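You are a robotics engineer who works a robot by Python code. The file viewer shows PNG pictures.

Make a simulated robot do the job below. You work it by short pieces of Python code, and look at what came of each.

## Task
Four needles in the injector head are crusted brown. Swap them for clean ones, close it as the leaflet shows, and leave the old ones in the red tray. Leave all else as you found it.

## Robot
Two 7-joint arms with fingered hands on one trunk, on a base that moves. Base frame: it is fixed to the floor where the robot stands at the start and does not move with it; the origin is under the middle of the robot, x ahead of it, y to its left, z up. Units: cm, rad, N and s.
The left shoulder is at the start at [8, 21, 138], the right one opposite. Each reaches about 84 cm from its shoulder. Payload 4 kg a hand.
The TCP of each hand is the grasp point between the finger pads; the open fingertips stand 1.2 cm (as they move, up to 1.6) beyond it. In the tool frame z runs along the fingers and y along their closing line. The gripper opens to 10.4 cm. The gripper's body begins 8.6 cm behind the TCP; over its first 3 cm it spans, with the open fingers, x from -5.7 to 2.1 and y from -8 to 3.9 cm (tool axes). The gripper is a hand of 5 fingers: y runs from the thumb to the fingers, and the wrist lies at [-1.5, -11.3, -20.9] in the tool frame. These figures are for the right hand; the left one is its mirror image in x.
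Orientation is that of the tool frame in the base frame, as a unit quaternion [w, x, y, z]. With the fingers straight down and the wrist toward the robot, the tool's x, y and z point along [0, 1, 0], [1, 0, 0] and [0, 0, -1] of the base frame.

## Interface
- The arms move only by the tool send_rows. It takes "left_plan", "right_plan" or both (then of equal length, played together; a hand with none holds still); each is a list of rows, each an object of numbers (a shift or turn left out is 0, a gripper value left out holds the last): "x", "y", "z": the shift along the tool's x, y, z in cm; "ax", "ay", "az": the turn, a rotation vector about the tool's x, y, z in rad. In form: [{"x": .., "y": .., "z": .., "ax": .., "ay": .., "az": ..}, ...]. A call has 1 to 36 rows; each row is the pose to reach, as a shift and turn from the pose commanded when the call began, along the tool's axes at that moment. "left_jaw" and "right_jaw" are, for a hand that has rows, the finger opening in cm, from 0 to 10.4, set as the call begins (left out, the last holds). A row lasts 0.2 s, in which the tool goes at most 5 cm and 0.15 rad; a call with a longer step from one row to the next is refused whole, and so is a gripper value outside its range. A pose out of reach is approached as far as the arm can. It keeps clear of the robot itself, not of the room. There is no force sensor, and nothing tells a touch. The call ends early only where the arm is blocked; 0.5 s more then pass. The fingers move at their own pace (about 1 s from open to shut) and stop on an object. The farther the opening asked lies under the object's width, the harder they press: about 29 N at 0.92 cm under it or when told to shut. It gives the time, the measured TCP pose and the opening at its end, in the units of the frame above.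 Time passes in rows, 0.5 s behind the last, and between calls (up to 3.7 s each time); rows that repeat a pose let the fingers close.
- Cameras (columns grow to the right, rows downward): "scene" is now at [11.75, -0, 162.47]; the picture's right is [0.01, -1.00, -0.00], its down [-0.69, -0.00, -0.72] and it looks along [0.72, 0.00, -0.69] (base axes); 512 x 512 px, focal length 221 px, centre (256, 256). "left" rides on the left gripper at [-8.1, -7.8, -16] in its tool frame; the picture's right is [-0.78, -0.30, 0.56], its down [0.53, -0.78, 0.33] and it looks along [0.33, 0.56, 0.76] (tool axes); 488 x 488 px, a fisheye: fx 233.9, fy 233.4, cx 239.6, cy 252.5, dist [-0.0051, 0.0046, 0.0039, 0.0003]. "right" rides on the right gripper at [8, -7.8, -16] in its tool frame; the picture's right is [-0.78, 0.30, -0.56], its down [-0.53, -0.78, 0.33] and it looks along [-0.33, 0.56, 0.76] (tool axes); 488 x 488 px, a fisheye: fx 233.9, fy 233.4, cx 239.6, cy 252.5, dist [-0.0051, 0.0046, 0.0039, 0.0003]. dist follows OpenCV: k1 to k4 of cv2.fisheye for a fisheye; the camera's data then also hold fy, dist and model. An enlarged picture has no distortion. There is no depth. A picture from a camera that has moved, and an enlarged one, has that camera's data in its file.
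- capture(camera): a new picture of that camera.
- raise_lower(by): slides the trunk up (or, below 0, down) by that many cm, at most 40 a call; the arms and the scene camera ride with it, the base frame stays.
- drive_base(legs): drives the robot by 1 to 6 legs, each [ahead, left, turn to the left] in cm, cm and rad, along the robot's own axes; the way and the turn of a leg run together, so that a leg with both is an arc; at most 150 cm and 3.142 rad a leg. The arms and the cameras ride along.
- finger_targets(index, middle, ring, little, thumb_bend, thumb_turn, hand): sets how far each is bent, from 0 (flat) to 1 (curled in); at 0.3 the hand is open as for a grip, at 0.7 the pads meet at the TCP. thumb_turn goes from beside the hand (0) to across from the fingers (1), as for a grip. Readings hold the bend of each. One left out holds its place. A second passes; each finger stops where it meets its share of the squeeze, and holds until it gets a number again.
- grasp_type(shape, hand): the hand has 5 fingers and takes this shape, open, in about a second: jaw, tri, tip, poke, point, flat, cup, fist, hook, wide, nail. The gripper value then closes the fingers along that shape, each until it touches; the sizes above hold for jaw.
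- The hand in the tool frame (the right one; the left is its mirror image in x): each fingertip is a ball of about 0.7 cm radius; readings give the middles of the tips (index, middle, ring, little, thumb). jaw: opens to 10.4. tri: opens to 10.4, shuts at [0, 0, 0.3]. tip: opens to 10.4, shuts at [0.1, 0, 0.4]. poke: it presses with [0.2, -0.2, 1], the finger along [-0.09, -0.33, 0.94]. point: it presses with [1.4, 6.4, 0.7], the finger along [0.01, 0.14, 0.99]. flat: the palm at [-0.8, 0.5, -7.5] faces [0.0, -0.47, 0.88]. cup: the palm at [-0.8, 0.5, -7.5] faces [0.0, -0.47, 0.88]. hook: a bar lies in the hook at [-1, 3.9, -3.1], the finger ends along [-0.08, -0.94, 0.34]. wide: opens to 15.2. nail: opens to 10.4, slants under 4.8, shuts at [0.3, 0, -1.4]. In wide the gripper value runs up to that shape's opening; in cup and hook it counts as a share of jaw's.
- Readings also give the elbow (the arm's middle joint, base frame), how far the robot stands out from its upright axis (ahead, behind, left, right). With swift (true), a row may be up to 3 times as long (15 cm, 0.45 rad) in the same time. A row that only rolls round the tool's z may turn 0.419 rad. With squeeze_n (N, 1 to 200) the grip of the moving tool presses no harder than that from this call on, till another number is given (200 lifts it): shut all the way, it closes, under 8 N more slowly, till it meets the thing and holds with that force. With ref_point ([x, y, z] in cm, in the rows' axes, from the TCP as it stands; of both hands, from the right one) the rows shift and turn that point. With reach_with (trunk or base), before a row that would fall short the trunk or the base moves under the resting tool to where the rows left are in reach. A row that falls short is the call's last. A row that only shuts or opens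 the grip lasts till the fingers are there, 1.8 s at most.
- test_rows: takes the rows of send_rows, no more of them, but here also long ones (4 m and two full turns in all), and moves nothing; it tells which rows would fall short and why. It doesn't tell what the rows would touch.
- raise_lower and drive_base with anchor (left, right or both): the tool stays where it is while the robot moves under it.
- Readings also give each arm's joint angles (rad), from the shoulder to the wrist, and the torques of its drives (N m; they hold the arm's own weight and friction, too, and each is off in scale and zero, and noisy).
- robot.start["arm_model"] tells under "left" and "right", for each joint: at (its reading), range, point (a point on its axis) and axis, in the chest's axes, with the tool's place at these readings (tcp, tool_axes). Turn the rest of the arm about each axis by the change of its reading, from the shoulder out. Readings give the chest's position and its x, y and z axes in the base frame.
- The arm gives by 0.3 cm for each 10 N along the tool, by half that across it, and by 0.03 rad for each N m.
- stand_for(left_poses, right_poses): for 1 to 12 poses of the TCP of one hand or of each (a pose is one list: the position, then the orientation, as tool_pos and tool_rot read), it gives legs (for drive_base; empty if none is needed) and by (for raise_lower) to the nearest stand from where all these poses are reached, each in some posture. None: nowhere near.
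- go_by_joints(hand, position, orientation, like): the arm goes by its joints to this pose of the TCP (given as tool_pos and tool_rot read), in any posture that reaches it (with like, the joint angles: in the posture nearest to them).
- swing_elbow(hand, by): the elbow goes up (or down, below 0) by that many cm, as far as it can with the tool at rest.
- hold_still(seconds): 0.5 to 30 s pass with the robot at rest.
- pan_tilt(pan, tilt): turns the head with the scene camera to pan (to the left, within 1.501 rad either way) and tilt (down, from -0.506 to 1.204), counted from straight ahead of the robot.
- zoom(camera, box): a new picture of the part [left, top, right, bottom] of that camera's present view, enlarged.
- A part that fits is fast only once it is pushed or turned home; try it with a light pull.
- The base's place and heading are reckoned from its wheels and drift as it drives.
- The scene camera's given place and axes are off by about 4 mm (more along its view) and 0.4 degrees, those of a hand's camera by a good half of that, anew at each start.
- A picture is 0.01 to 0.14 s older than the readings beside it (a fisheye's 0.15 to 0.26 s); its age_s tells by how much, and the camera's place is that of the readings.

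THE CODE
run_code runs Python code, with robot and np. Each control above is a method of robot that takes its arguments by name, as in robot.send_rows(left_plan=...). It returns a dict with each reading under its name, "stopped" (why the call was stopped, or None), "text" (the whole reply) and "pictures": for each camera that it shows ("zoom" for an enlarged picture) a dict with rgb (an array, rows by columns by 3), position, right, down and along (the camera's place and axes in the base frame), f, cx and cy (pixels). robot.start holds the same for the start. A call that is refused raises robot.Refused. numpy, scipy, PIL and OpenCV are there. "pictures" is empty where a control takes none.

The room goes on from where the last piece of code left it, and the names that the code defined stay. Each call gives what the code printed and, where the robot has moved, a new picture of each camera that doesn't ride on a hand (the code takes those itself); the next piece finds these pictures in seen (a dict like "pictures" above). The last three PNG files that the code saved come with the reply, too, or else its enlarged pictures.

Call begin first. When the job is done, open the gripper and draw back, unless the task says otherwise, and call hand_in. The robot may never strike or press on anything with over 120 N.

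Request:
begin()

```text
The code runs in /workdir/runs/start0.
time_s: 0.0
left_tool_pos: [48.55, 18.73, 118.81]
left_tool_rot: [0.0, 0.707, 0.707, 0.0]
left_opening: 10.37
left_shape: jaw
left_bend: [0.3, 0.3, 0.3, 0.3, 0.3, 0.97]
left_fingertips: [[-0.59, 5.83, 0.35], [1.14, 5.85, 0.34], [2.78, 6.06, -0.07], [4.32, 5.68, -1.9], [-0.06, -5.88, 0.24]]
left_joint angles: [-0.021, 0.634, -0.002, 2.002, -0.014, -1.99, 0.014]
left_joint torques: [-0.33, 7.39, -0.12, 3.05, 0.08, 0.95, -0.03]
left_elbow: [24.19, 20.71, 112.38]
right_tool_pos: [49.22, -25.06, 119.38]
right_tool_rot: [-0.001, 0.708, 0.707, 0.0]
right_opening: 10.37
right_shape: jaw
right_bend: [0.3, 0.3, 0.3, 0.3, 0.3, 0.97]
right_fingertips: [[0.58, 5.89, 0.29], [-1.02, 5.87, 0.34], [-2.74, 5.87, 0.03], [-4.33, 5.62, -1.89], [0.01, -5.86, 0.19]]
right_joint angles: [0.433, 0.698, -0.298, 1.958, 0.295, -1.958, 0.07]
right_joint torques: [0.18, 10.08, 0.45, 3.35, -0.11, 0.82, -0.03]
right_elbow: [23.92, -29.02, 113.79]
trunk travel left (down, up): [-75.5, 8.5]
robot x, y, heading: [0.2, -0.25, -0.003]
stands out: [56.8, 27.0, 27.6, 34.6]
chest position: [0.31, -0.0, 138.01]
chest axes: [[1.0, 0.0, -0.0026], [0.0, 1.0, 0.0003], [0.0026, -0.0003, 1.0]]
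head pan, tilt: [0.005, 0.761]
at 0 s; pictures: scene
```

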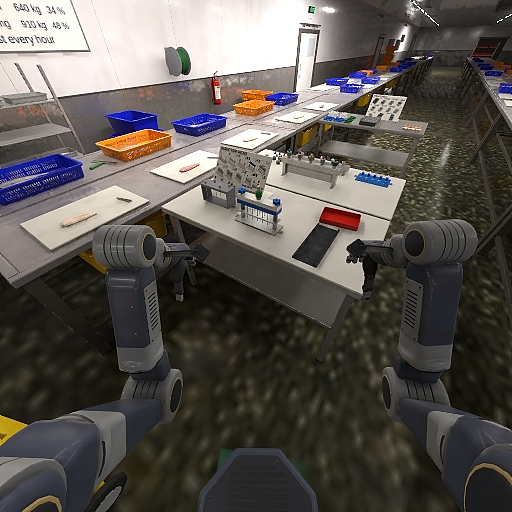

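```python
from PIL import Image
import os
print(os.getcwd())
def save(p,name,scale=1):
    im=Image.fromarray(p['rgb'].astype(np.uint8))
    if scale!=1: im=im.resize((int(im.width*scale),int(im.height*scale)),Image.LANCZOS)
    im.save(name)
r=robot.zoom(camera='scene',box=[180,120,420,300]); save(r['pictures']['zoom'],'a.png',2)
r=robot.zoom(camera='scene',box=[195,135,295,235]); save(r['pictures']['zoom'],'b.png',2)
r=robot.zoom(camera='scene',box=[270,130,400,220]); save(r['pictures']['zoom'],'c.png',2)
print(r['text'])
print({k:v for k,v in r['pictures']['zoom'].items() if k!='rgb'}, r['pictures']['zoom']['rgb'].shape)
print(robot.start['arm_model'])
```

```text
/workdir/runs/start0
3.94 times; it has an f, cx and cy of its own
{'position': array([ 11.75,  -0.  , 162.47]), 'right': array([ 5.4e-03, -1.0e+00, -3.0e-04]), 'down': array([-0.6911, -0.0035, -0.7227]), 'along': array([ 0.7227,  0.0041, -0.6911]), 'f': 871.6, 'cx': -55.1, 'cy': 575.0, 'age_s': 0.129} (512, 512, 3)
{'left': {'at': [-0.02164, 0.6339, -0.00157, 2.00277, -0.01431, -1.9895, 0.01326], 'range': [[-1.8675, 1.8675], [-1.15192, 2.16421], [-2.56563, 2.56563], [0.03491, 2.56563], [-2.86234, 2.86234], [-2.00713, 2.00713], [-3.00197, 3.00197]], 'point': [[7.63, 21.04, 7.02], [7.65, 21.04, 0.02], [12.99, 20.92, -7.21], [23.87, 20.69, -25.29], [26.73, 20.61, -15.91], [36.55, 20.38, 1.96], [40.79, 20.37, -3.61]], 'axis': [[-0.0026, 0.0003, 1.0], [-0.0216, -0.9998, 0.0002], [-0.5942, 0.013, 0.8042], [-0.0229, -0.9997, -0.0007], [-0.4814, 0.0117, -0.8764], [-0.0104, -0.9999, -0.0076], [-0.605, 0.0002, 0.7963]], 'slides': [False, False, False, False, False, False, False], 'tcp': [47.98, 18.87, -18.91], 'tool_axes': [[-0.0001, 1.0, -0.0004], [1.0, 0.0001, 0.0039], [0.0039, -0.0004, -1.0]]}, 'right': {'at': [0.43214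, 0.69796, -0.29775, 1.95791, 0.29444, -1.95774, 0.06981], 'range': [[-1.8675, 1.8675], [-1.15192, 2.16421], [-2.56563, 2.56563], [0.03491, 2.56563], [-2.86234, 2.86234], [-2.00713, 2.00713], [-3.00197, 3.00197]], 'point': [[7.63, -20.96, 7.04], [7.65, -20.96, 0.04], [12.92, -23.38, -6.85], [23.64, -28.96, -24.14], [26.83, -27.81, -14.93], [37.18, -26.5, 2.6], [41.41, -26.5, -2.98]], 'axis': [[0.0026, -0.0003, -1.0], [-0.4188, -0.9081, -0.0008], [0.5855, -0.2693, -0.7646], [-0.1967, -0.9622, 0.1883], [0.5072, 0.0645, 0.8594], [0.0553, -0.9976, 0.0422], [0.6051, -0.0001, -0.7962]], 'slides': [False, False, False, False, False, False, False], 'tcp': [48.61, -25.0, -18.28], 'tool_axes': [[0.0003, 1.0, 0.0], [1.0, -0.0003, 0.0041], [0.0041, 0.0, -1.0]]}}
at 0 s; pictures: a.png, b.png, c.png
```

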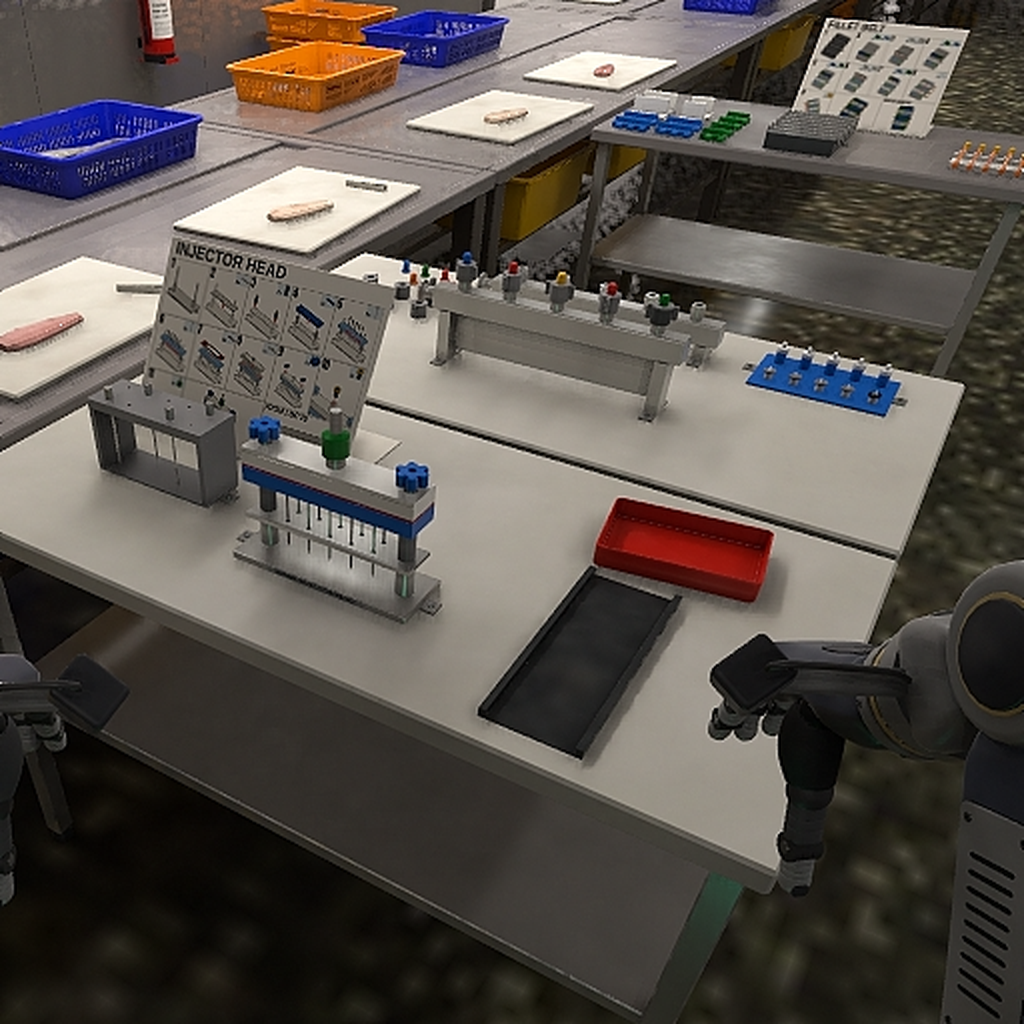

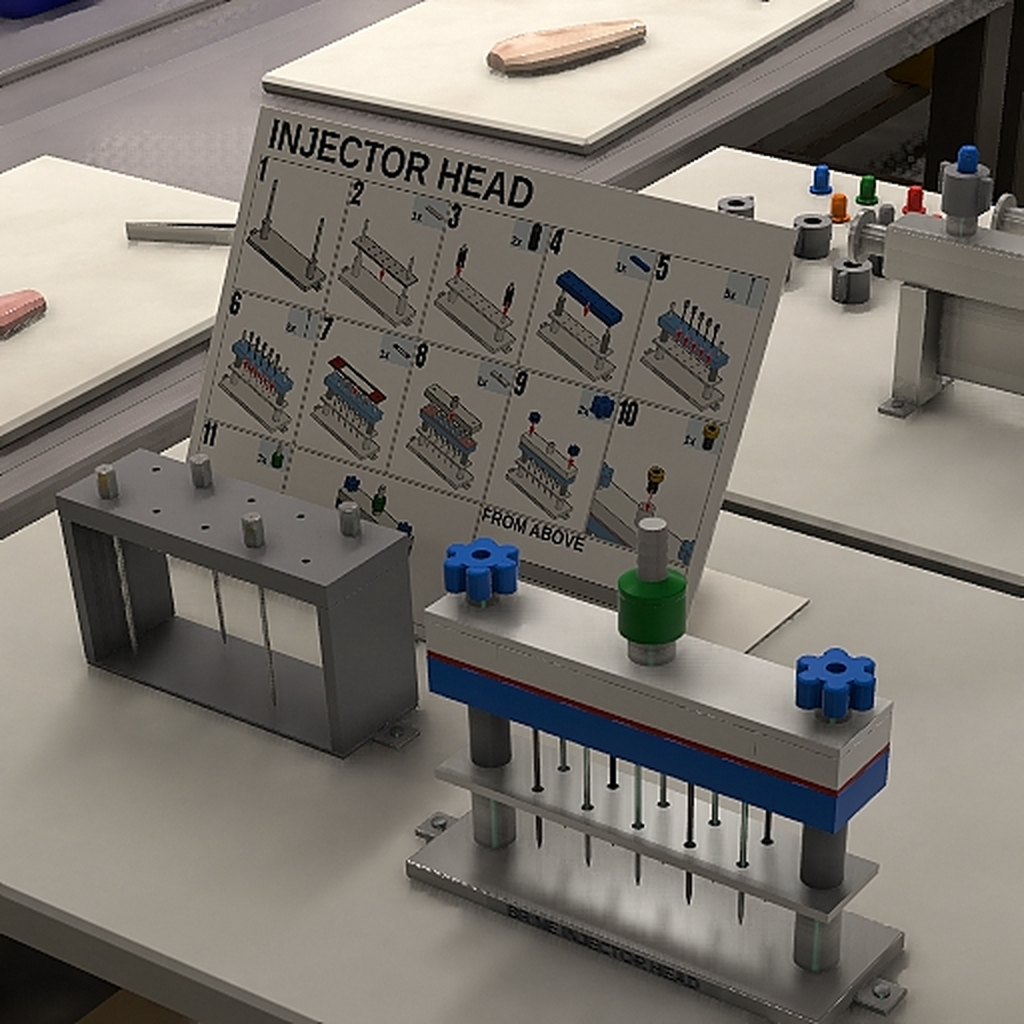

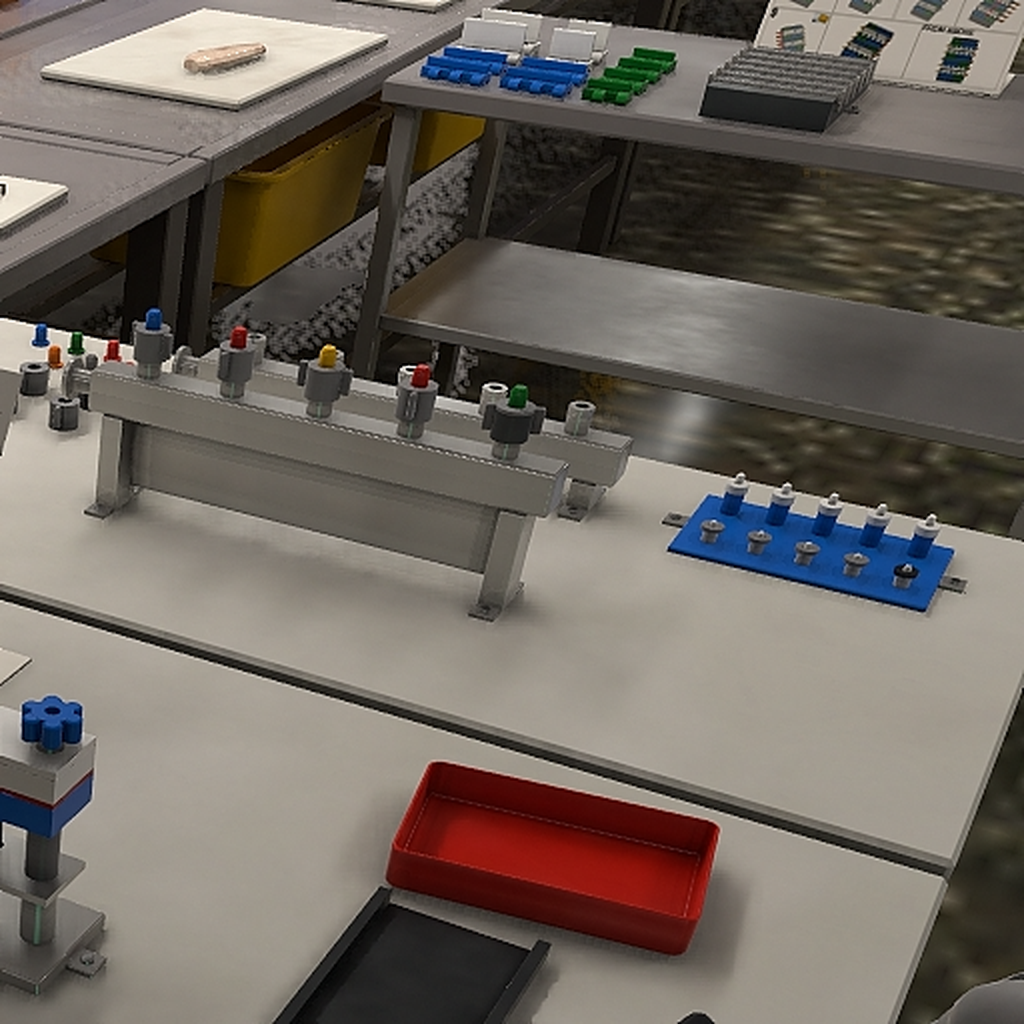

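```python
import cv2
from scipy.spatial.transform import Rotation as Rot
def ray(p,u,v):
    if 'dist' in p and p.get('dist') is not None and p.get('model'):
        K=np.array([[p['f'],0,p['cx']],[0,p['fy'],p['cy']],[0,0,1.]])
        xy=cv2.fisheye.undistortPoints(np.array([[[u,v]]],float),K,np.array(p['dist'],float))[0,0]
        x,y=xy
    else:
        x=(u-p['cx'])/p['f']; y=(v-p['cy'])/p.get('fy',p['f'])
    d=np.array(p['right'])*x+np.array(p['down'])*y+np.array(p['along'])
    return np.array(p['position'],float),d/np.linalg.norm(d)
def onz(p,u,v,z):
    o,d=ray(p,u,v); return o+d*(z-o[2])/d[2]
s0=robot.start['pictures']['scene']
print({k:v for k,v in s0.items() if k!='rgb'})
for z in (80,85,90,95):
    print(z,[np.round(onz(s0,u,v,z)[:2],1) for u,v in [(361,294),(163,207),(389,221),(258,230),(340,218),(318,245)]])
r=robot.zoom(camera='scene',box=[210,140,275,205]); save(r['pictures']['zoom'],'a.png',2)
```

```text
{'position': array([ 11.75,  -0.  , 162.47]), 'right': array([ 5.4e-03, -1.0e+00, -3.0e-04]), 'down': array([-0.6911, -0.0035, -0.7227]), 'along': array([ 0.7227,  0.0041, -0.6911]), 'f': 221.3, 'cx': 256.0, 'cy': 256.0, 'age_s': 0.129}
80 [array([ 73.1, -47.6]), array([147.4,  66. ]), array([131.1, -85.2]), array([121.1,  -0.6]), array([134.4, -54.5]), array([107.2, -34.7])]
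85 [array([ 69.4, -44.7]), array([139.2,  62. ]), array([123.9, -80.1]), array([114.5,  -0.6]), array([127. , -51.2]), array([101.4, -32.6])]
90 [array([ 65.7, -41.9]), array([131.,  58.]), array([116.7, -74.9]), array([107.9,  -0.5]), array([119.5, -47.9]), array([ 95.6, -30.5])]
95 [array([ 61.9, -39. ]), array([122.7,  54. ]), array([109.4, -69.7]), array([101.2,  -0.5]), array([112.1, -44.6]), array([ 89.9, -28.4])]
at 0 s; pictures: a.png
```

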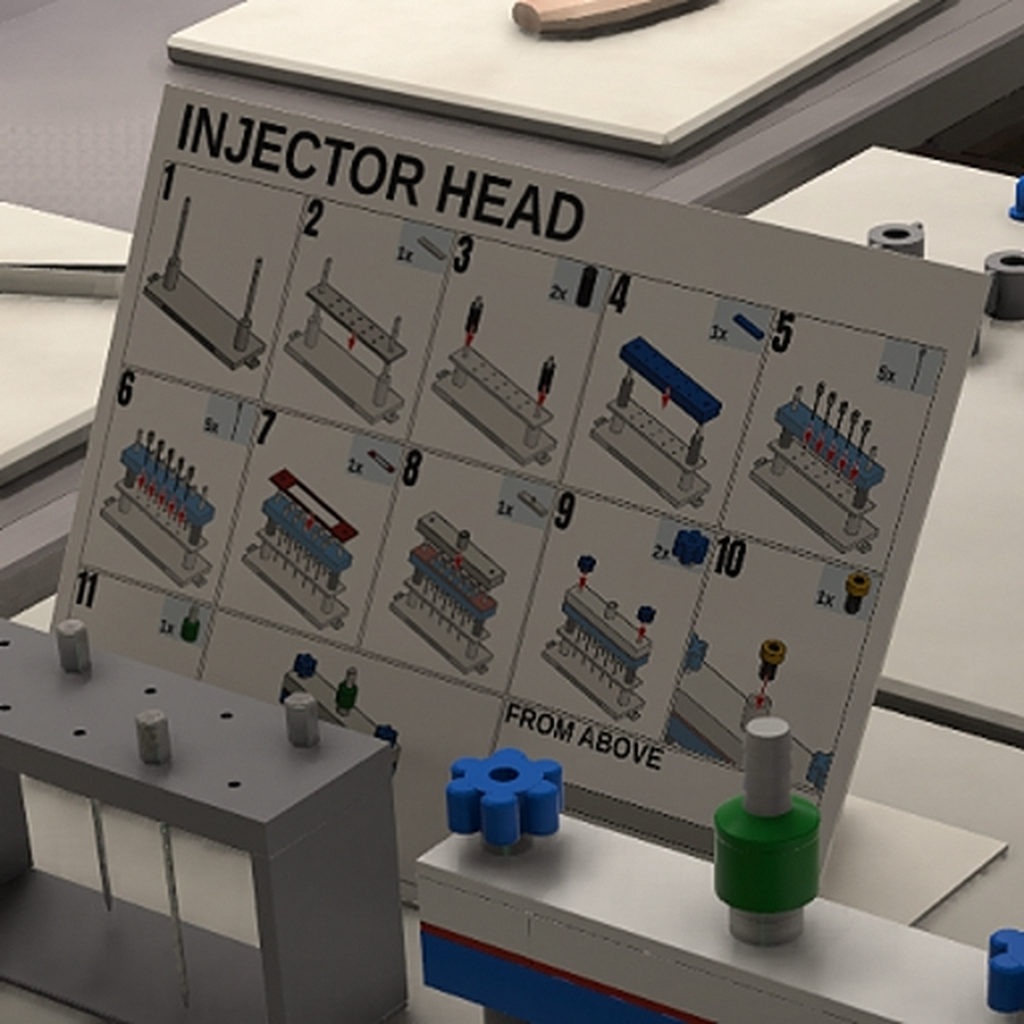

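```python
n=np.array([0.837,-0.548]);t=np.array([0.548,0.837])
p=15*n+55*t
print(p)
r=robot.drive_base(legs=[[0,0,-0.579],[15,55,0]])
print(r['text'])
print(r.keys())
```

```text
[42.695 37.815]
time_s: 4.7
left_tool_pos: [94.43, 25.53, 118.78]
left_tool_rot: [0.0, 0.886, 0.463, -0.001]
left_opening: 10.37
left_shape: jaw
left_bend: [0.3, 0.3, 0.3, 0.3, 0.3, 0.97]
left_fingertips: [[-0.59, 5.83, 0.35], [1.14, 5.85, 0.34], [2.78, 6.06, -0.07], [4.32, 5.68, -1.9], [-0.06, -5.88, 0.24]]
left_joint angles: [-0.023, 0.634, -0.002, 2.005, -0.016, -1.993, 0.014]
left_joint torques: [-0.99, 7.64, -0.23, 2.74, 0.12, 0.97, -0.05]
left_elbow: [75.26, 40.71, 112.39]
right_tool_pos: [69.91, -10.96, 119.47]
right_tool_rot: [-0.001, 0.886, 0.463, -0.001]
right_opening: 10.37
right_shape: jaw
right_bend: [0.3, 0.3, 0.3, 0.3, 0.3, 0.97]
right_fingertips: [[0.58, 5.89, 0.29], [-1.02, 5.87, 0.34], [-2.74, 5.87, 0.03], [-4.33, 5.62, -1.89], [0.01, -5.86, 0.19]]
right_joint angles: [0.433, 0.698, -0.297, 1.96, 0.295, -1.96, 0.068]
right_joint torques: [0.72, 10.08, 0.68, 3.15, -0.15, 0.86, -0.05]
right_elbow: [46.69, -0.02, 113.69]
trunk travel left (down, up): [-75.5, 8.5]
robot x, y, heading: [43.42, 37.43, -0.616]
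stands out: [56.8, 27.0, 28.0, 34.3]
chest position: [44.09, 37.42, 138.02]
chest axes: [[0.8212, -0.5706, -0.0031], [0.5706, 0.8212, -0.0027], [0.004, 0.0004, 1.0]]
head pan, tilt: [0.005, 0.761]
dict_keys(['stopped', 'text', 'time_s', 'left_tool_pos', 'left_tool_rot', 'left_opening', 'left_shape', 'left_bend', 'left_fingertips', 'left_joint angles', 'left_joint torques', 'left_elbow', 'right_tool_pos', 'right_tool_rot', 'right_opening', 'right_shape', 'right_bend', 'right_fingertips', 'right_joint angles', 'right_joint torques', 'right_elbow', 'trunk travel left (down, up)', 'robot x, y, heading', 'stands out', 'chest position', 'chest axes', 'head pan, tilt', 'pictures'])
at 5 s; pictures: scene
```

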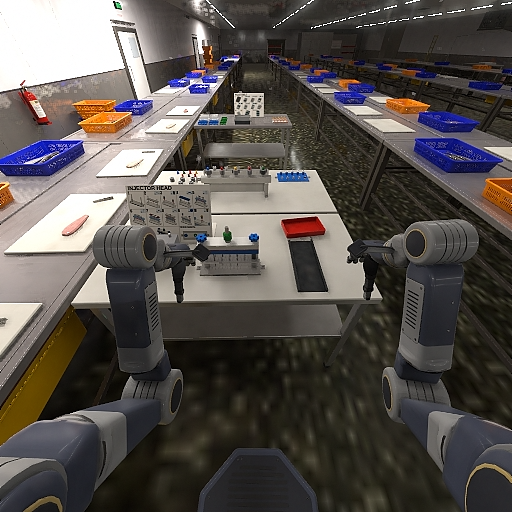

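```python
s1=seen['scene']
print({k:v for k,v in s1.items() if k!='rgb'})
def tri(obs):
    A=np.zeros((3,3));b=np.zeros(3);R=[]
    for p,u,v in obs:
        o,d=ray(p,u,v);M=np.eye(3)-np.outer(d,d);A+=M;b+=M@o;R.append((o,M))
    x=np.linalg.solve(A,b)
    return x,[round(float(np.linalg.norm(M@(x-o))),2) for o,M in R]
print(tri([(s0,361,294),(s1,382,298)]))
print(tri([(s0,389,221),(s1,341,213)]))
print(tri([(s0,258.5,192),(s1,227,229)]))
r=robot.zoom(camera='scene',box=[185,205,285,305]); z1=r['pictures']['zoom'];save(z1,'a.png',2)
r=robot.zoom(camera='scene',box=[122,170,218,266]); z2=r['pictures']['zoom'];save(z2,'b.png',2)
r=robot.zoom(camera='scene',box=[255,200,365,310]); z3=r['pictures']['zoom'];save(z3,'c.png',2)
```

```text
{'position': array([ 53.59,  31.12, 162.46]), 'right': array([-0.566 , -0.8244,  0.0026]), 'down': array([-0.5712,  0.3898, -0.7224]), 'along': array([ 0.5945, -0.4104, -0.6915]), 'f': 221.3, 'cx': 256.0, 'cy': 256.0, 'age_s': 0.111}
(array([ 69.01447689, -44.40364469,  85.22193311]), [0.22, 0.22])
(array([119.12988095, -76.68988457,  88.43231813]), [0.13, 0.13])
(array([122.11171446,  -1.12020171, 105.57256863]), [0.78, 0.78])
at 5 s; pictures: a.png, b.png, c.png
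```

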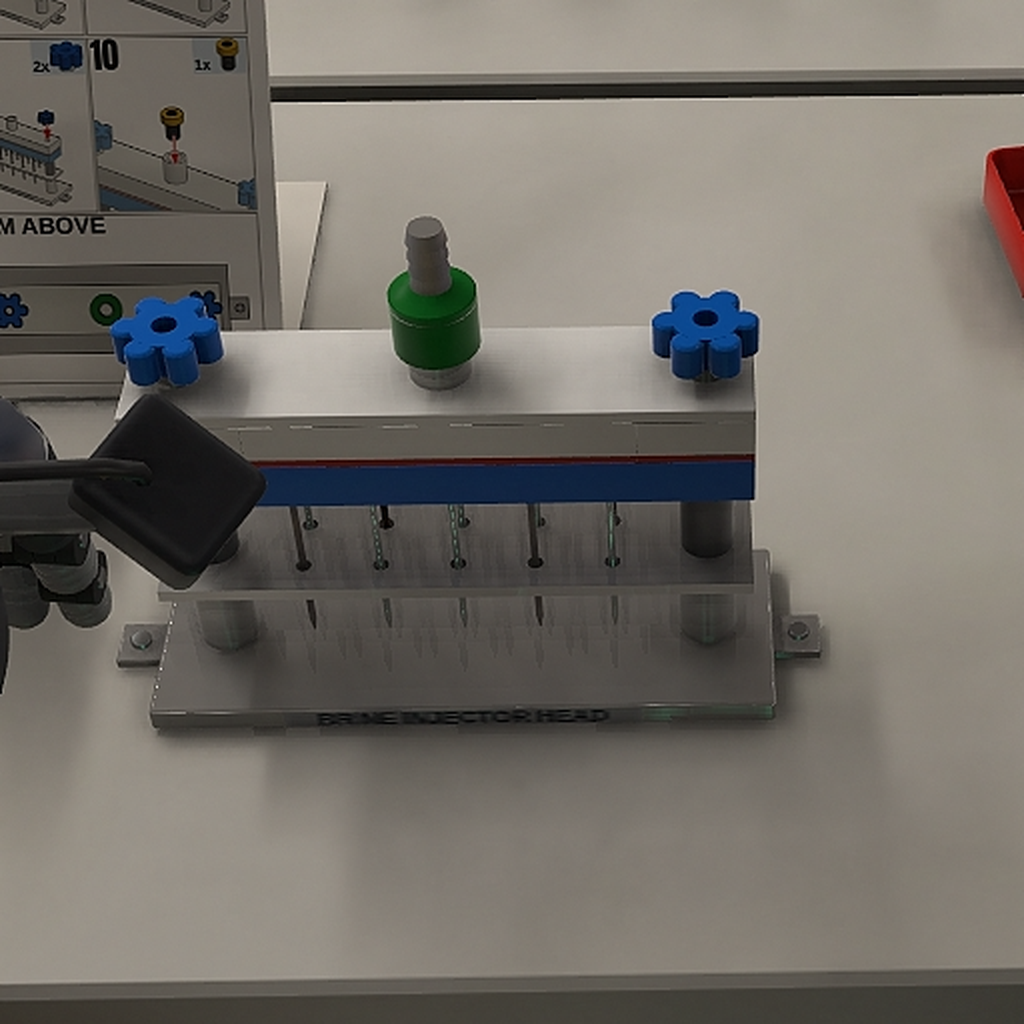

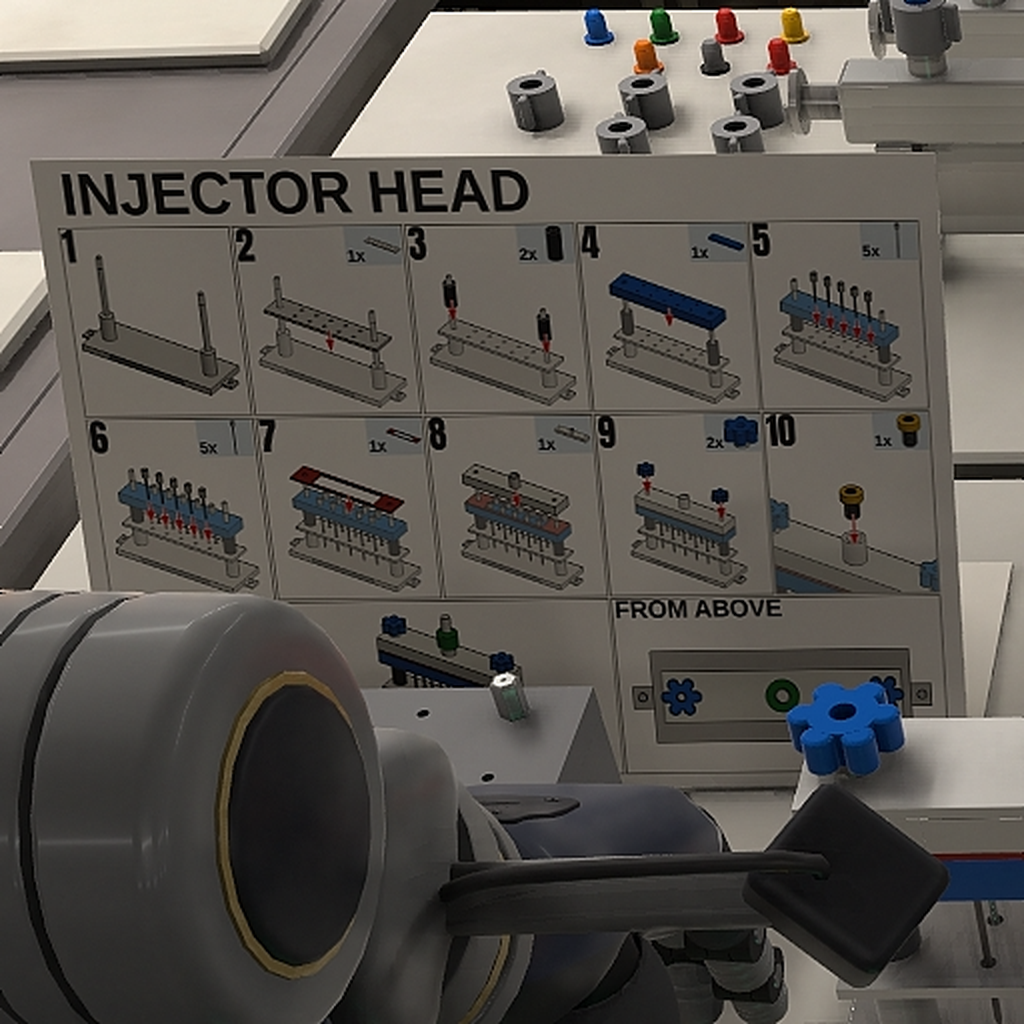

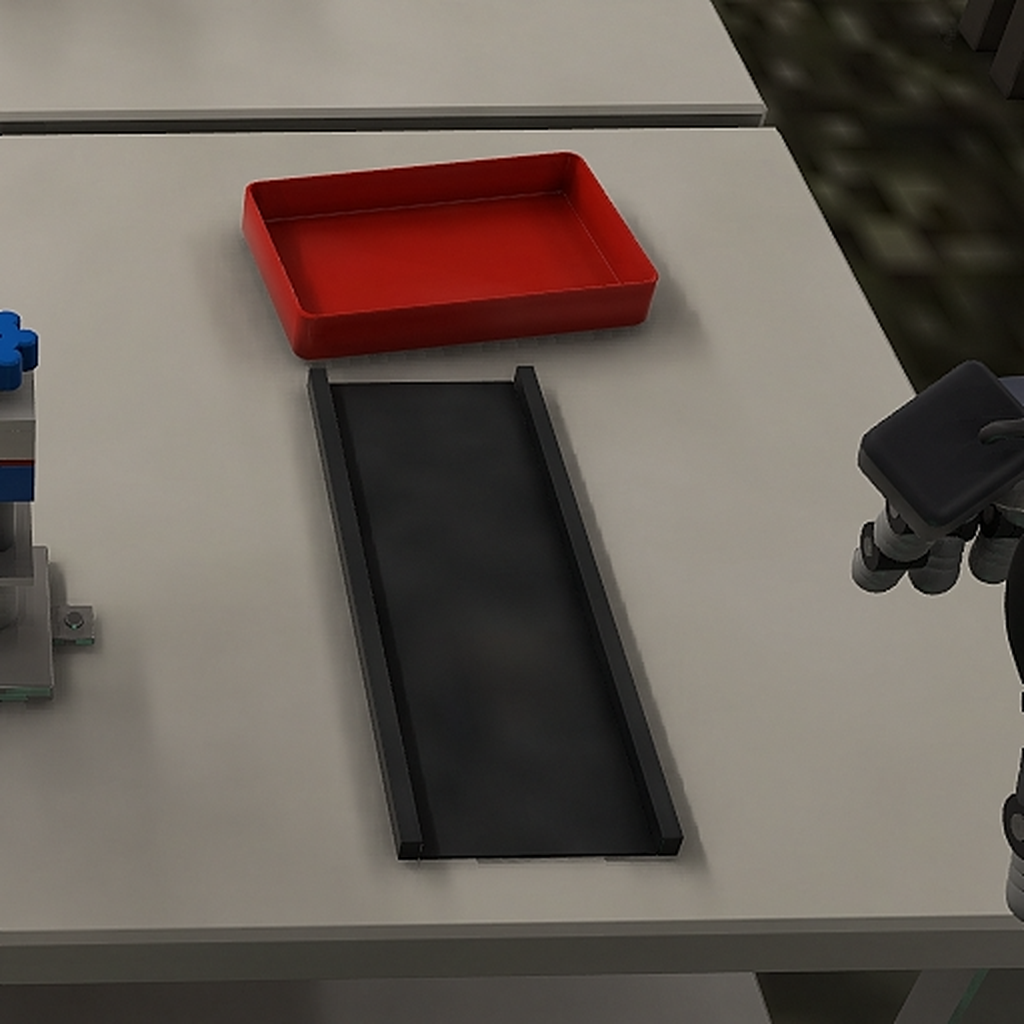

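```python
def Z(p,u,v,s=2): return (p,(u+0.5)/s-0.5,(v+0.5)/s-0.5)
for z in (85,87):
    a=onz(s1,72,303,z);b=onz(s1,382,298,z)
    d=a-b; print(z,a,b,np.linalg.norm(d),np.arctan2(-d[0],d[1]))
    a=onz(*Z(z1,0,987),z);b=onz(*Z(z3,1000,917),z);d=a-b; print(np.arctan2(-d[0],d[1]))
c=np.array([44.09,37.42]);h=-0.607
def loc(p): 
    d=p[:2]-c; return np.round([d[0]*np.cos(h)+d[1]*np.sin(h),-d[0]*np.sin(h)+d[1]*np.cos(h),p[2]],1)
for nm,o in dict(edge=Z(z1,500,980),baseL=Z(z1,153,728),baseR=Z(z1,775,718),mat1=Z(z3,400,860),mat2=Z(z3,680,855),mat3=Z(z3,310,385),tray1=Z(z3,300,358),tray2=Z(z3,645,325),far=Z(z3,775,128),leaf=Z(z2,800,785)).items():
    print(nm,loc(onz(*o,86)))
print(loc(onz(*Z(z1,425,228),105.5)),loc(onz(*Z(z2,507,680),100)))
```

```text
85 [139.89277132  63.84138187  85.        ] [ 68.93304867 -44.34350295  85.        ] 129.38025947299292 -0.5805197946248657
-0.5802740012050218
87 [137.66445293  62.99652305  87.        ] [ 68.53689456 -42.39505206  87.        ] 126.03968990229855 -0.5805197946248658
-0.5802740012050218
edge [64.6  9.5 86. ]
baseL [77.8 26.  86. ]
baseR [78.6 -1.7 86. ]
mat1 [ 69.  -17.5  86. ]
mat2 [ 69.4 -30.5  86. ]
mat3 [102.8 -16.8  86. ]
tray1 [105.3 -16.4  86. ]
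tray2 [108.6 -37.4  86. ]
far [130.  -50.7  86. ]
leaf [100.6  31.8  86. ]
[ 88.7  13.2 105.5] [ 91.   39.9 100. ]
at 5 s; pictures: none, as the robot has not moved
```

```python
r=robot.drive_base(legs=[[0,0,0.027],[29,7,0]])
print(r['text'])
```

```text
time_s: 8.0
left_tool_pos: [122.33, 16.47, 118.8]
left_tool_rot: [-0.001, 0.881, 0.474, -0.001]
left_opening: 10.37
left_shape: jaw
left_bend: [0.3, 0.3, 0.3, 0.3, 0.3, 0.97]
left_fingertips: [[-0.59, 5.83, 0.35], [1.14, 5.85, 0.34], [2.78, 6.06, -0.07], [4.32, 5.68, -1.9], [-0.06, -5.88, 0.24]]
left_joint angles: [-0.023, 0.634, -0.002, 2.004, -0.014, -1.991, 0.014]
left_joint torques: [-0.6, 7.07, -0.23, 3.34, 0.1, 0.78, -0.06]
left_elbow: [103.27, 31.79, 112.6]
right_tool_pos: [98.68, -20.55, 119.48]
right_tool_rot: [-0.001, 0.881, 0.474, 0.0]
right_opening: 10.37
right_shape: jaw
right_bend: [0.3, 0.3, 0.3, 0.3, 0.3, 0.97]
right_fingertips: [[0.58, 5.89, 0.29], [-1.02, 5.87, 0.34], [-2.74, 5.87, 0.03], [-4.33, 5.62, -1.89], [0.01, -5.86, 0.19]]
right_joint angles: [0.431, 0.698, -0.298, 1.958, 0.295, -1.958, 0.07]
right_joint torques: [0.69, 9.85, 0.44, 3.63, -0.06, 0.7, -0.02]
right_elbow: [75.07, -9.58, 113.69]
trunk travel left (down, up): [-75.5, 8.5]
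robot x, y, heading: [71.21, 27.96, -0.58]
stands out: [56.9, 27.0, 27.6, 34.6]
chest position: [71.78, 27.34, 137.94]
chest axes: [[0.8343, -0.5513, -0.0031], [0.5513, 0.8343, 0.0001], [0.0025, -0.0018, 1.0]]
head pan, tilt: [0.005, 0.761]
at 8 s; pictures: scene
```

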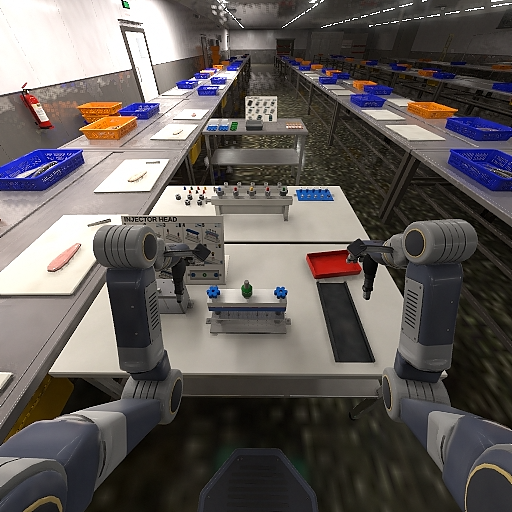

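```python
H0=-0.582; O=np.array([71.78,27.34,0.])
RW=Rot.from_euler('z',H0).as_matrix()
def toW(p): return RW.T@(np.array(p,float)-O)
def toB(p): return RW@np.array(p,float)+O
def q2R(q): return Rot.from_quat([q[1],q[2],q[3],q[0]]).as_matrix()
def R2q(R):
    q=Rot.from_matrix(R).as_quat(); return [float(q[3]),float(q[0]),float(q[1]),float(q[2])]
def picW(p):
    q=dict(p); q['position']=toW(p['position'])
    for k in('right','down','along'): q[k]=RW.T@np.array(p[k])
    return q
ST={}
def upd(r):
    for k,v in r.items():
        if k not in('pictures','text'): ST[k]=v
    if r.get('stopped'): print('STOPPED:',r['stopped'])
    return r
upd(r)
def pose(h): return toW(ST[h+'_tool_pos']), RW.T@q2R(ST[h+'_tool_rot'])
def cap(c):
    r=robot.capture(camera=c); return picW(r['pictures'][c])
def zoom(c,box):
    r=robot.zoom(camera=c,box=[float(b) for b in box]); return picW(r['pictures']['zoom'])
def proj(p,X):
    d=np.array(X,float)-p['position']; c=np.array([d@p['right'],d@p['down'],d@p['along']])
    if p.get('dist') is not None and p.get('model'):
        rr=np.hypot(c[0],c[1]); th=np.arctan2(rr,c[2]); k=p['dist']
        td=th*(1+k[0]*th**2+k[1]*th**4+k[2]*th**6+k[3]*th**8)
        return np.array([p['cx']+p['f']*td*c[0]/max(rr,1e-9),p['cy']+p['fy']*td*c[1]/max(rr,1e-9)])
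    return np.array([p['cx']+p['f']*c[0]/c[2],p['cy']+p.get('fy',p['f'])*c[1]/c[2]])
np.set_printoptions(precision=2,suppress=True)
L=cap('left');Rr=cap('right')
print({k:v for k,v in L.items() if k!='rgb'})
save(L,'a.png',2);save(Rr,'b.png',2)
z4=zoom('scene',[197,260,297,360]);save(z4,'c.png',2)
print(pose('left'),pose('right'))
```

```text
{'position': array([ 40.45,  10.75, 134.89]), 'right': array([-0.3 , -0.77, -0.56]), 'down': array([-0.78,  0.54, -0.33]), 'along': array([ 0.55,  0.33, -0.76]), 'f': 233.9, 'cx': 239.6, 'cy': 252.5, 'fy': 233.4, 'dist': array([-0.01,  0.  ,  0.  ,  0.  ]), 'model': 'fisheye', 'age_s': 0.181}
(array([ 48.2 ,  18.71, 118.8 ]), array([[ 0.,  1., -0.],
       [ 1., -0., -0.],
       [-0., -0., -1.]])) (array([ 48.8 , -25.22, 119.48]), array([[ 0.,  1., -0.],
       [ 1., -0.,  0.],
       [ 0., -0., -1.]]))
at 8 s; pictures: a.png, b.png, c.png
```

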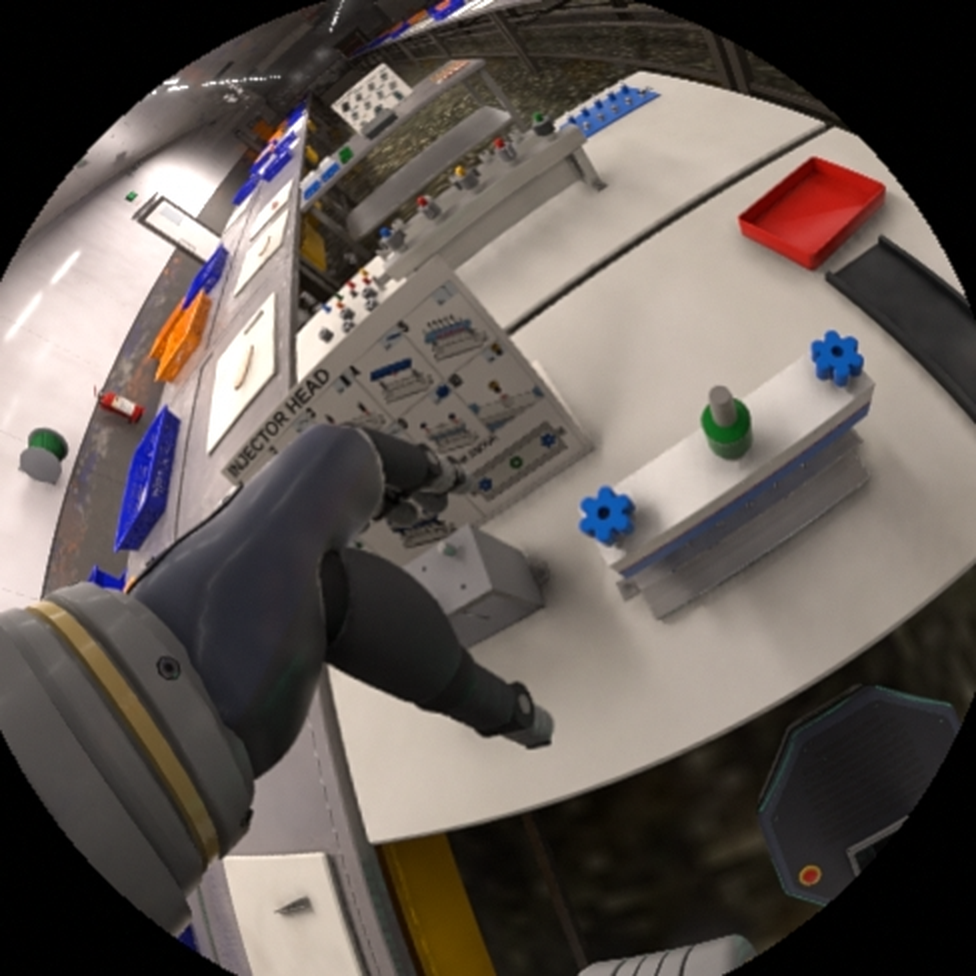

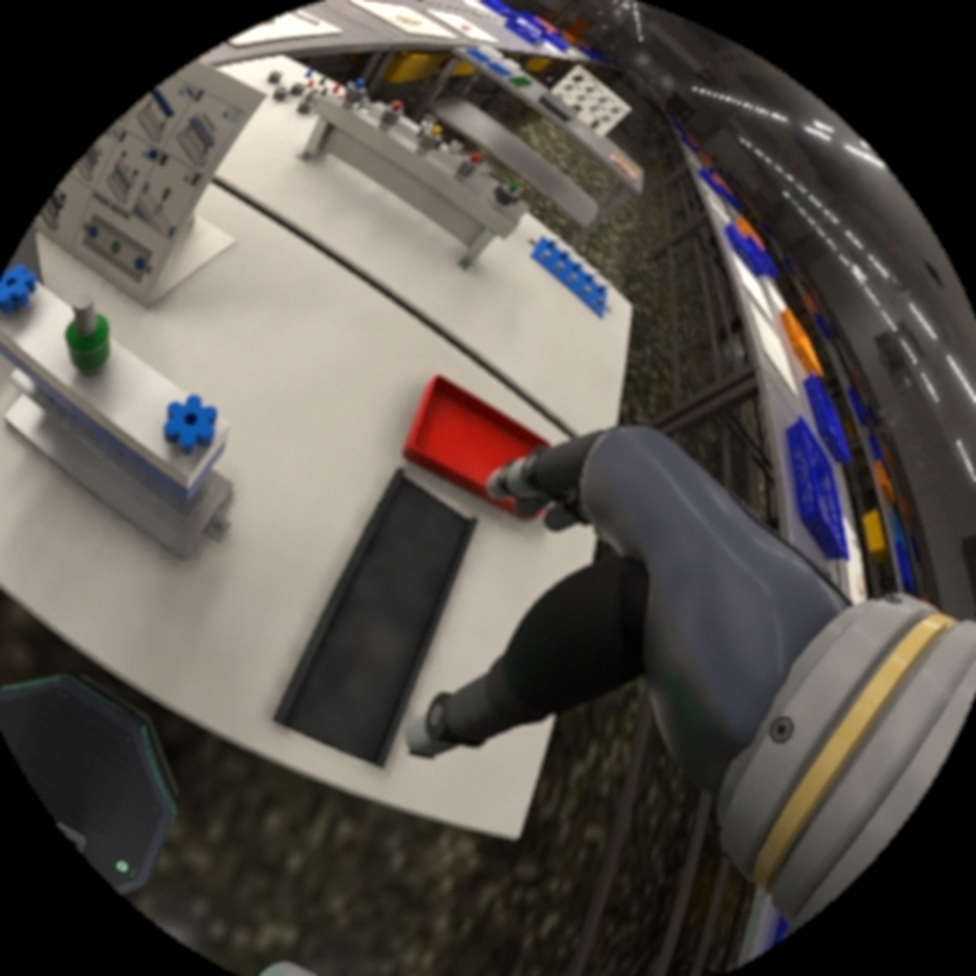

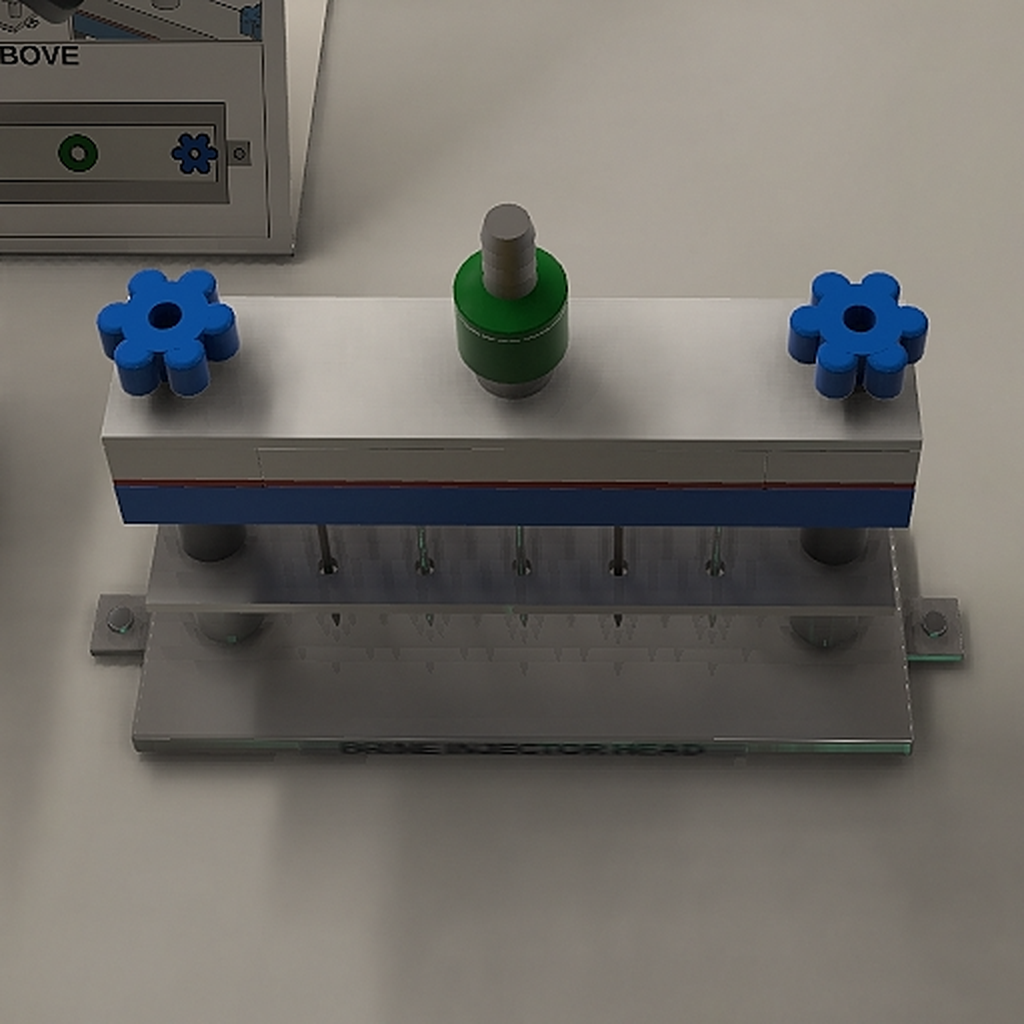

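```python
zl=zoom('left',[275,140,455,320]);save(zl,'a.png',2)
zr=zoom('right',[0,125,160,285]);save(zr,'b.png',2)
print(zl['rgb'].shape,{k:v for k,v in zl.items() if k!='rgb'})
```

```text
(488, 488, 3) {'position': array([ 40.45,  10.75, 134.89]), 'right': array([-0.3 , -0.77, -0.56]), 'down': array([-0.78,  0.54, -0.33]), 'along': array([ 0.55,  0.33, -0.76]), 'f': 365.1, 'cx': -56.1, 'cy': 307.6, 'age_s': 0.181}
at 8 s; pictures: a.png, b.png
```

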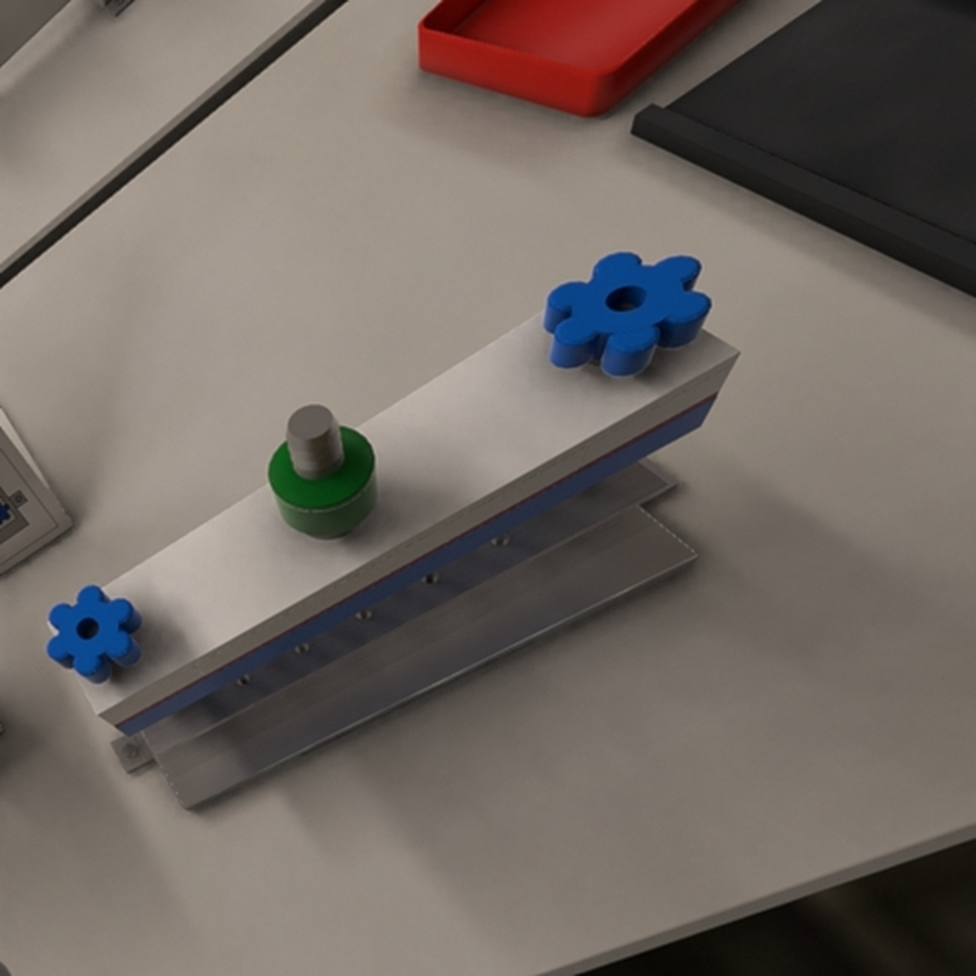

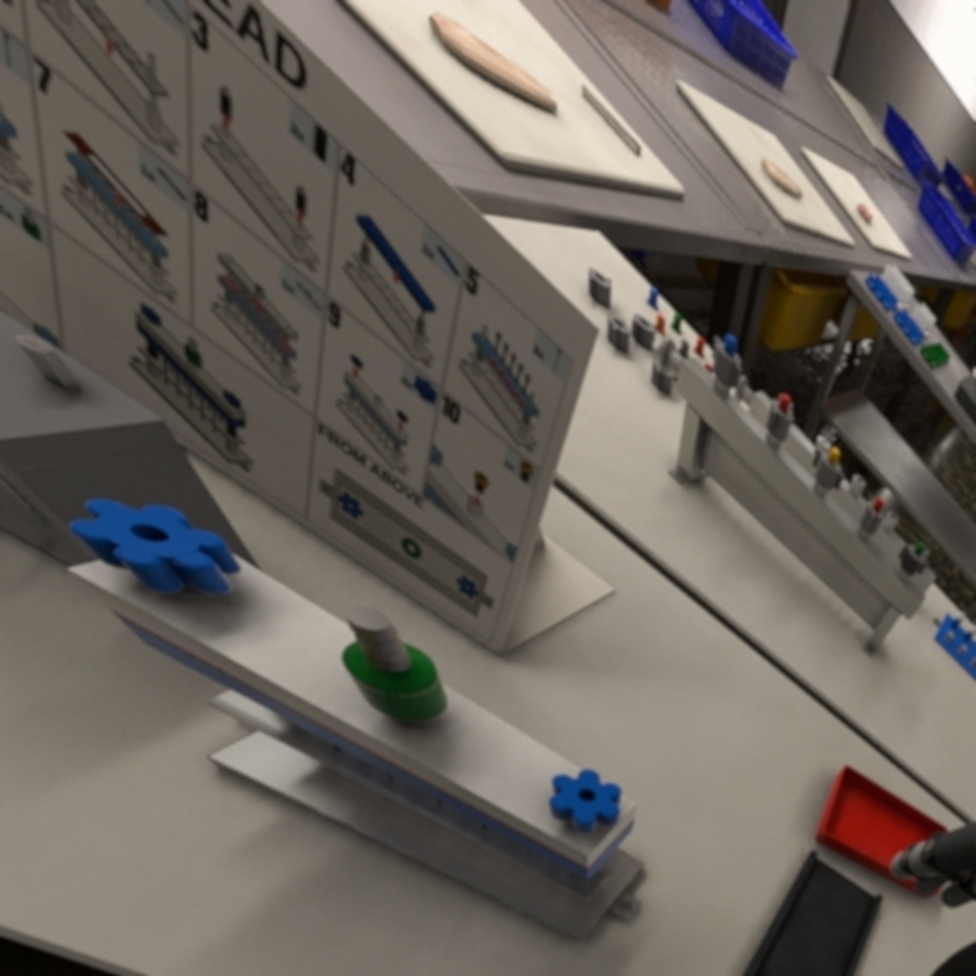

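```python
F=dict(
kL=[Z(z4,165,316),Z(zl,88,628),Z(zr,148,533)],
kR=[Z(z4,858,318),Z(zl,626,298),Z(zr,587,794)],
top=[Z(z4,508,221),Z(zl,311,423),Z(zr,369,618)],
lidFL=[Z(z4,103,438),Z(zl,97,714),Z(zr,70,569)],
lidFR=[Z(z4,922,441),Z(zl,740,353),Z(zr,588,857)],
blueFR=[Z(z4,910,527),Z(zl,700,426),Z(zr,589,878)],
blueFL=[Z(z4,123,522),Z(zl,128,735)],
redFR=[Z(z4,915,486),Z(zl,717,395)],
baseFL=[Z(z4,133,740),Z(zl,187,806),Z(zr,211,757)],
baseFR=[Z(z4,913,743),Z(zl,697,556)],
guideFR=[Z(z4,897,607),Z(zl,677,482)],
h1=[Z(z4,327,568),Z(zl,242,680)],
h2=[Z(z4,424,568),Z(zl,302,649)],
h3=[Z(z4,521,568),Z(zl,364,615)],
h4=[Z(z4,618,569),Z(zl,430,579)],
h5=[Z(z4,715,569),Z(zl,500,541)],
leaf=[Z(z4,294,253),Z(zl,72,527),Z(zr,503,652)],
)
for k,v in F.items(): print(k,*tri(v))
```

```text
kL [ 55.57  14.7  104.36] [0.43, 0.4, 0.1]
kR [ 55.8   -7.38 103.96] [0.46, 0.28, 0.25]
top [ 55.69   3.7  108.88] [0.5, 0.37, 0.17]
lidFL [ 52.87  16.68 101.65] [0.46, 0.43, 0.07]
lidFR [ 52.97  -9.44 101.16] [0.47, 0.3, 0.29]
blueFR [53.04 -9.47 96.18] [0.51, 0.29, 0.26]
blueFL [53.38 16.92 95.78] [0.39, 0.39]
redFR [53.67 -9.96 97.36] [0.26, 0.26]
baseFL [50.78 17.58 85.89] [0.38, 0.31, 0.08]
baseFR [ 51.4  -10.86  84.04] [0.3, 0.3]
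guideFR [53.34 -9.96 90.33] [0.21, 0.21]
h1 [55.01 10.64 90.02] [0.41, 0.41]
h2 [54.96  7.11 90.06] [0.4, 0.4]
h3 [55.06  3.59 89.86] [0.38, 0.38]
h4 [55.13  0.04 89.7 ] [0.35, 0.35]
h5 [55.15 -3.5  89.67] [0.33, 0.33]
leaf [73.99 14.54 84.74] [0.63, 0.57, 0.28]
at 8 s; pictures: none, as the robot has not moved
```

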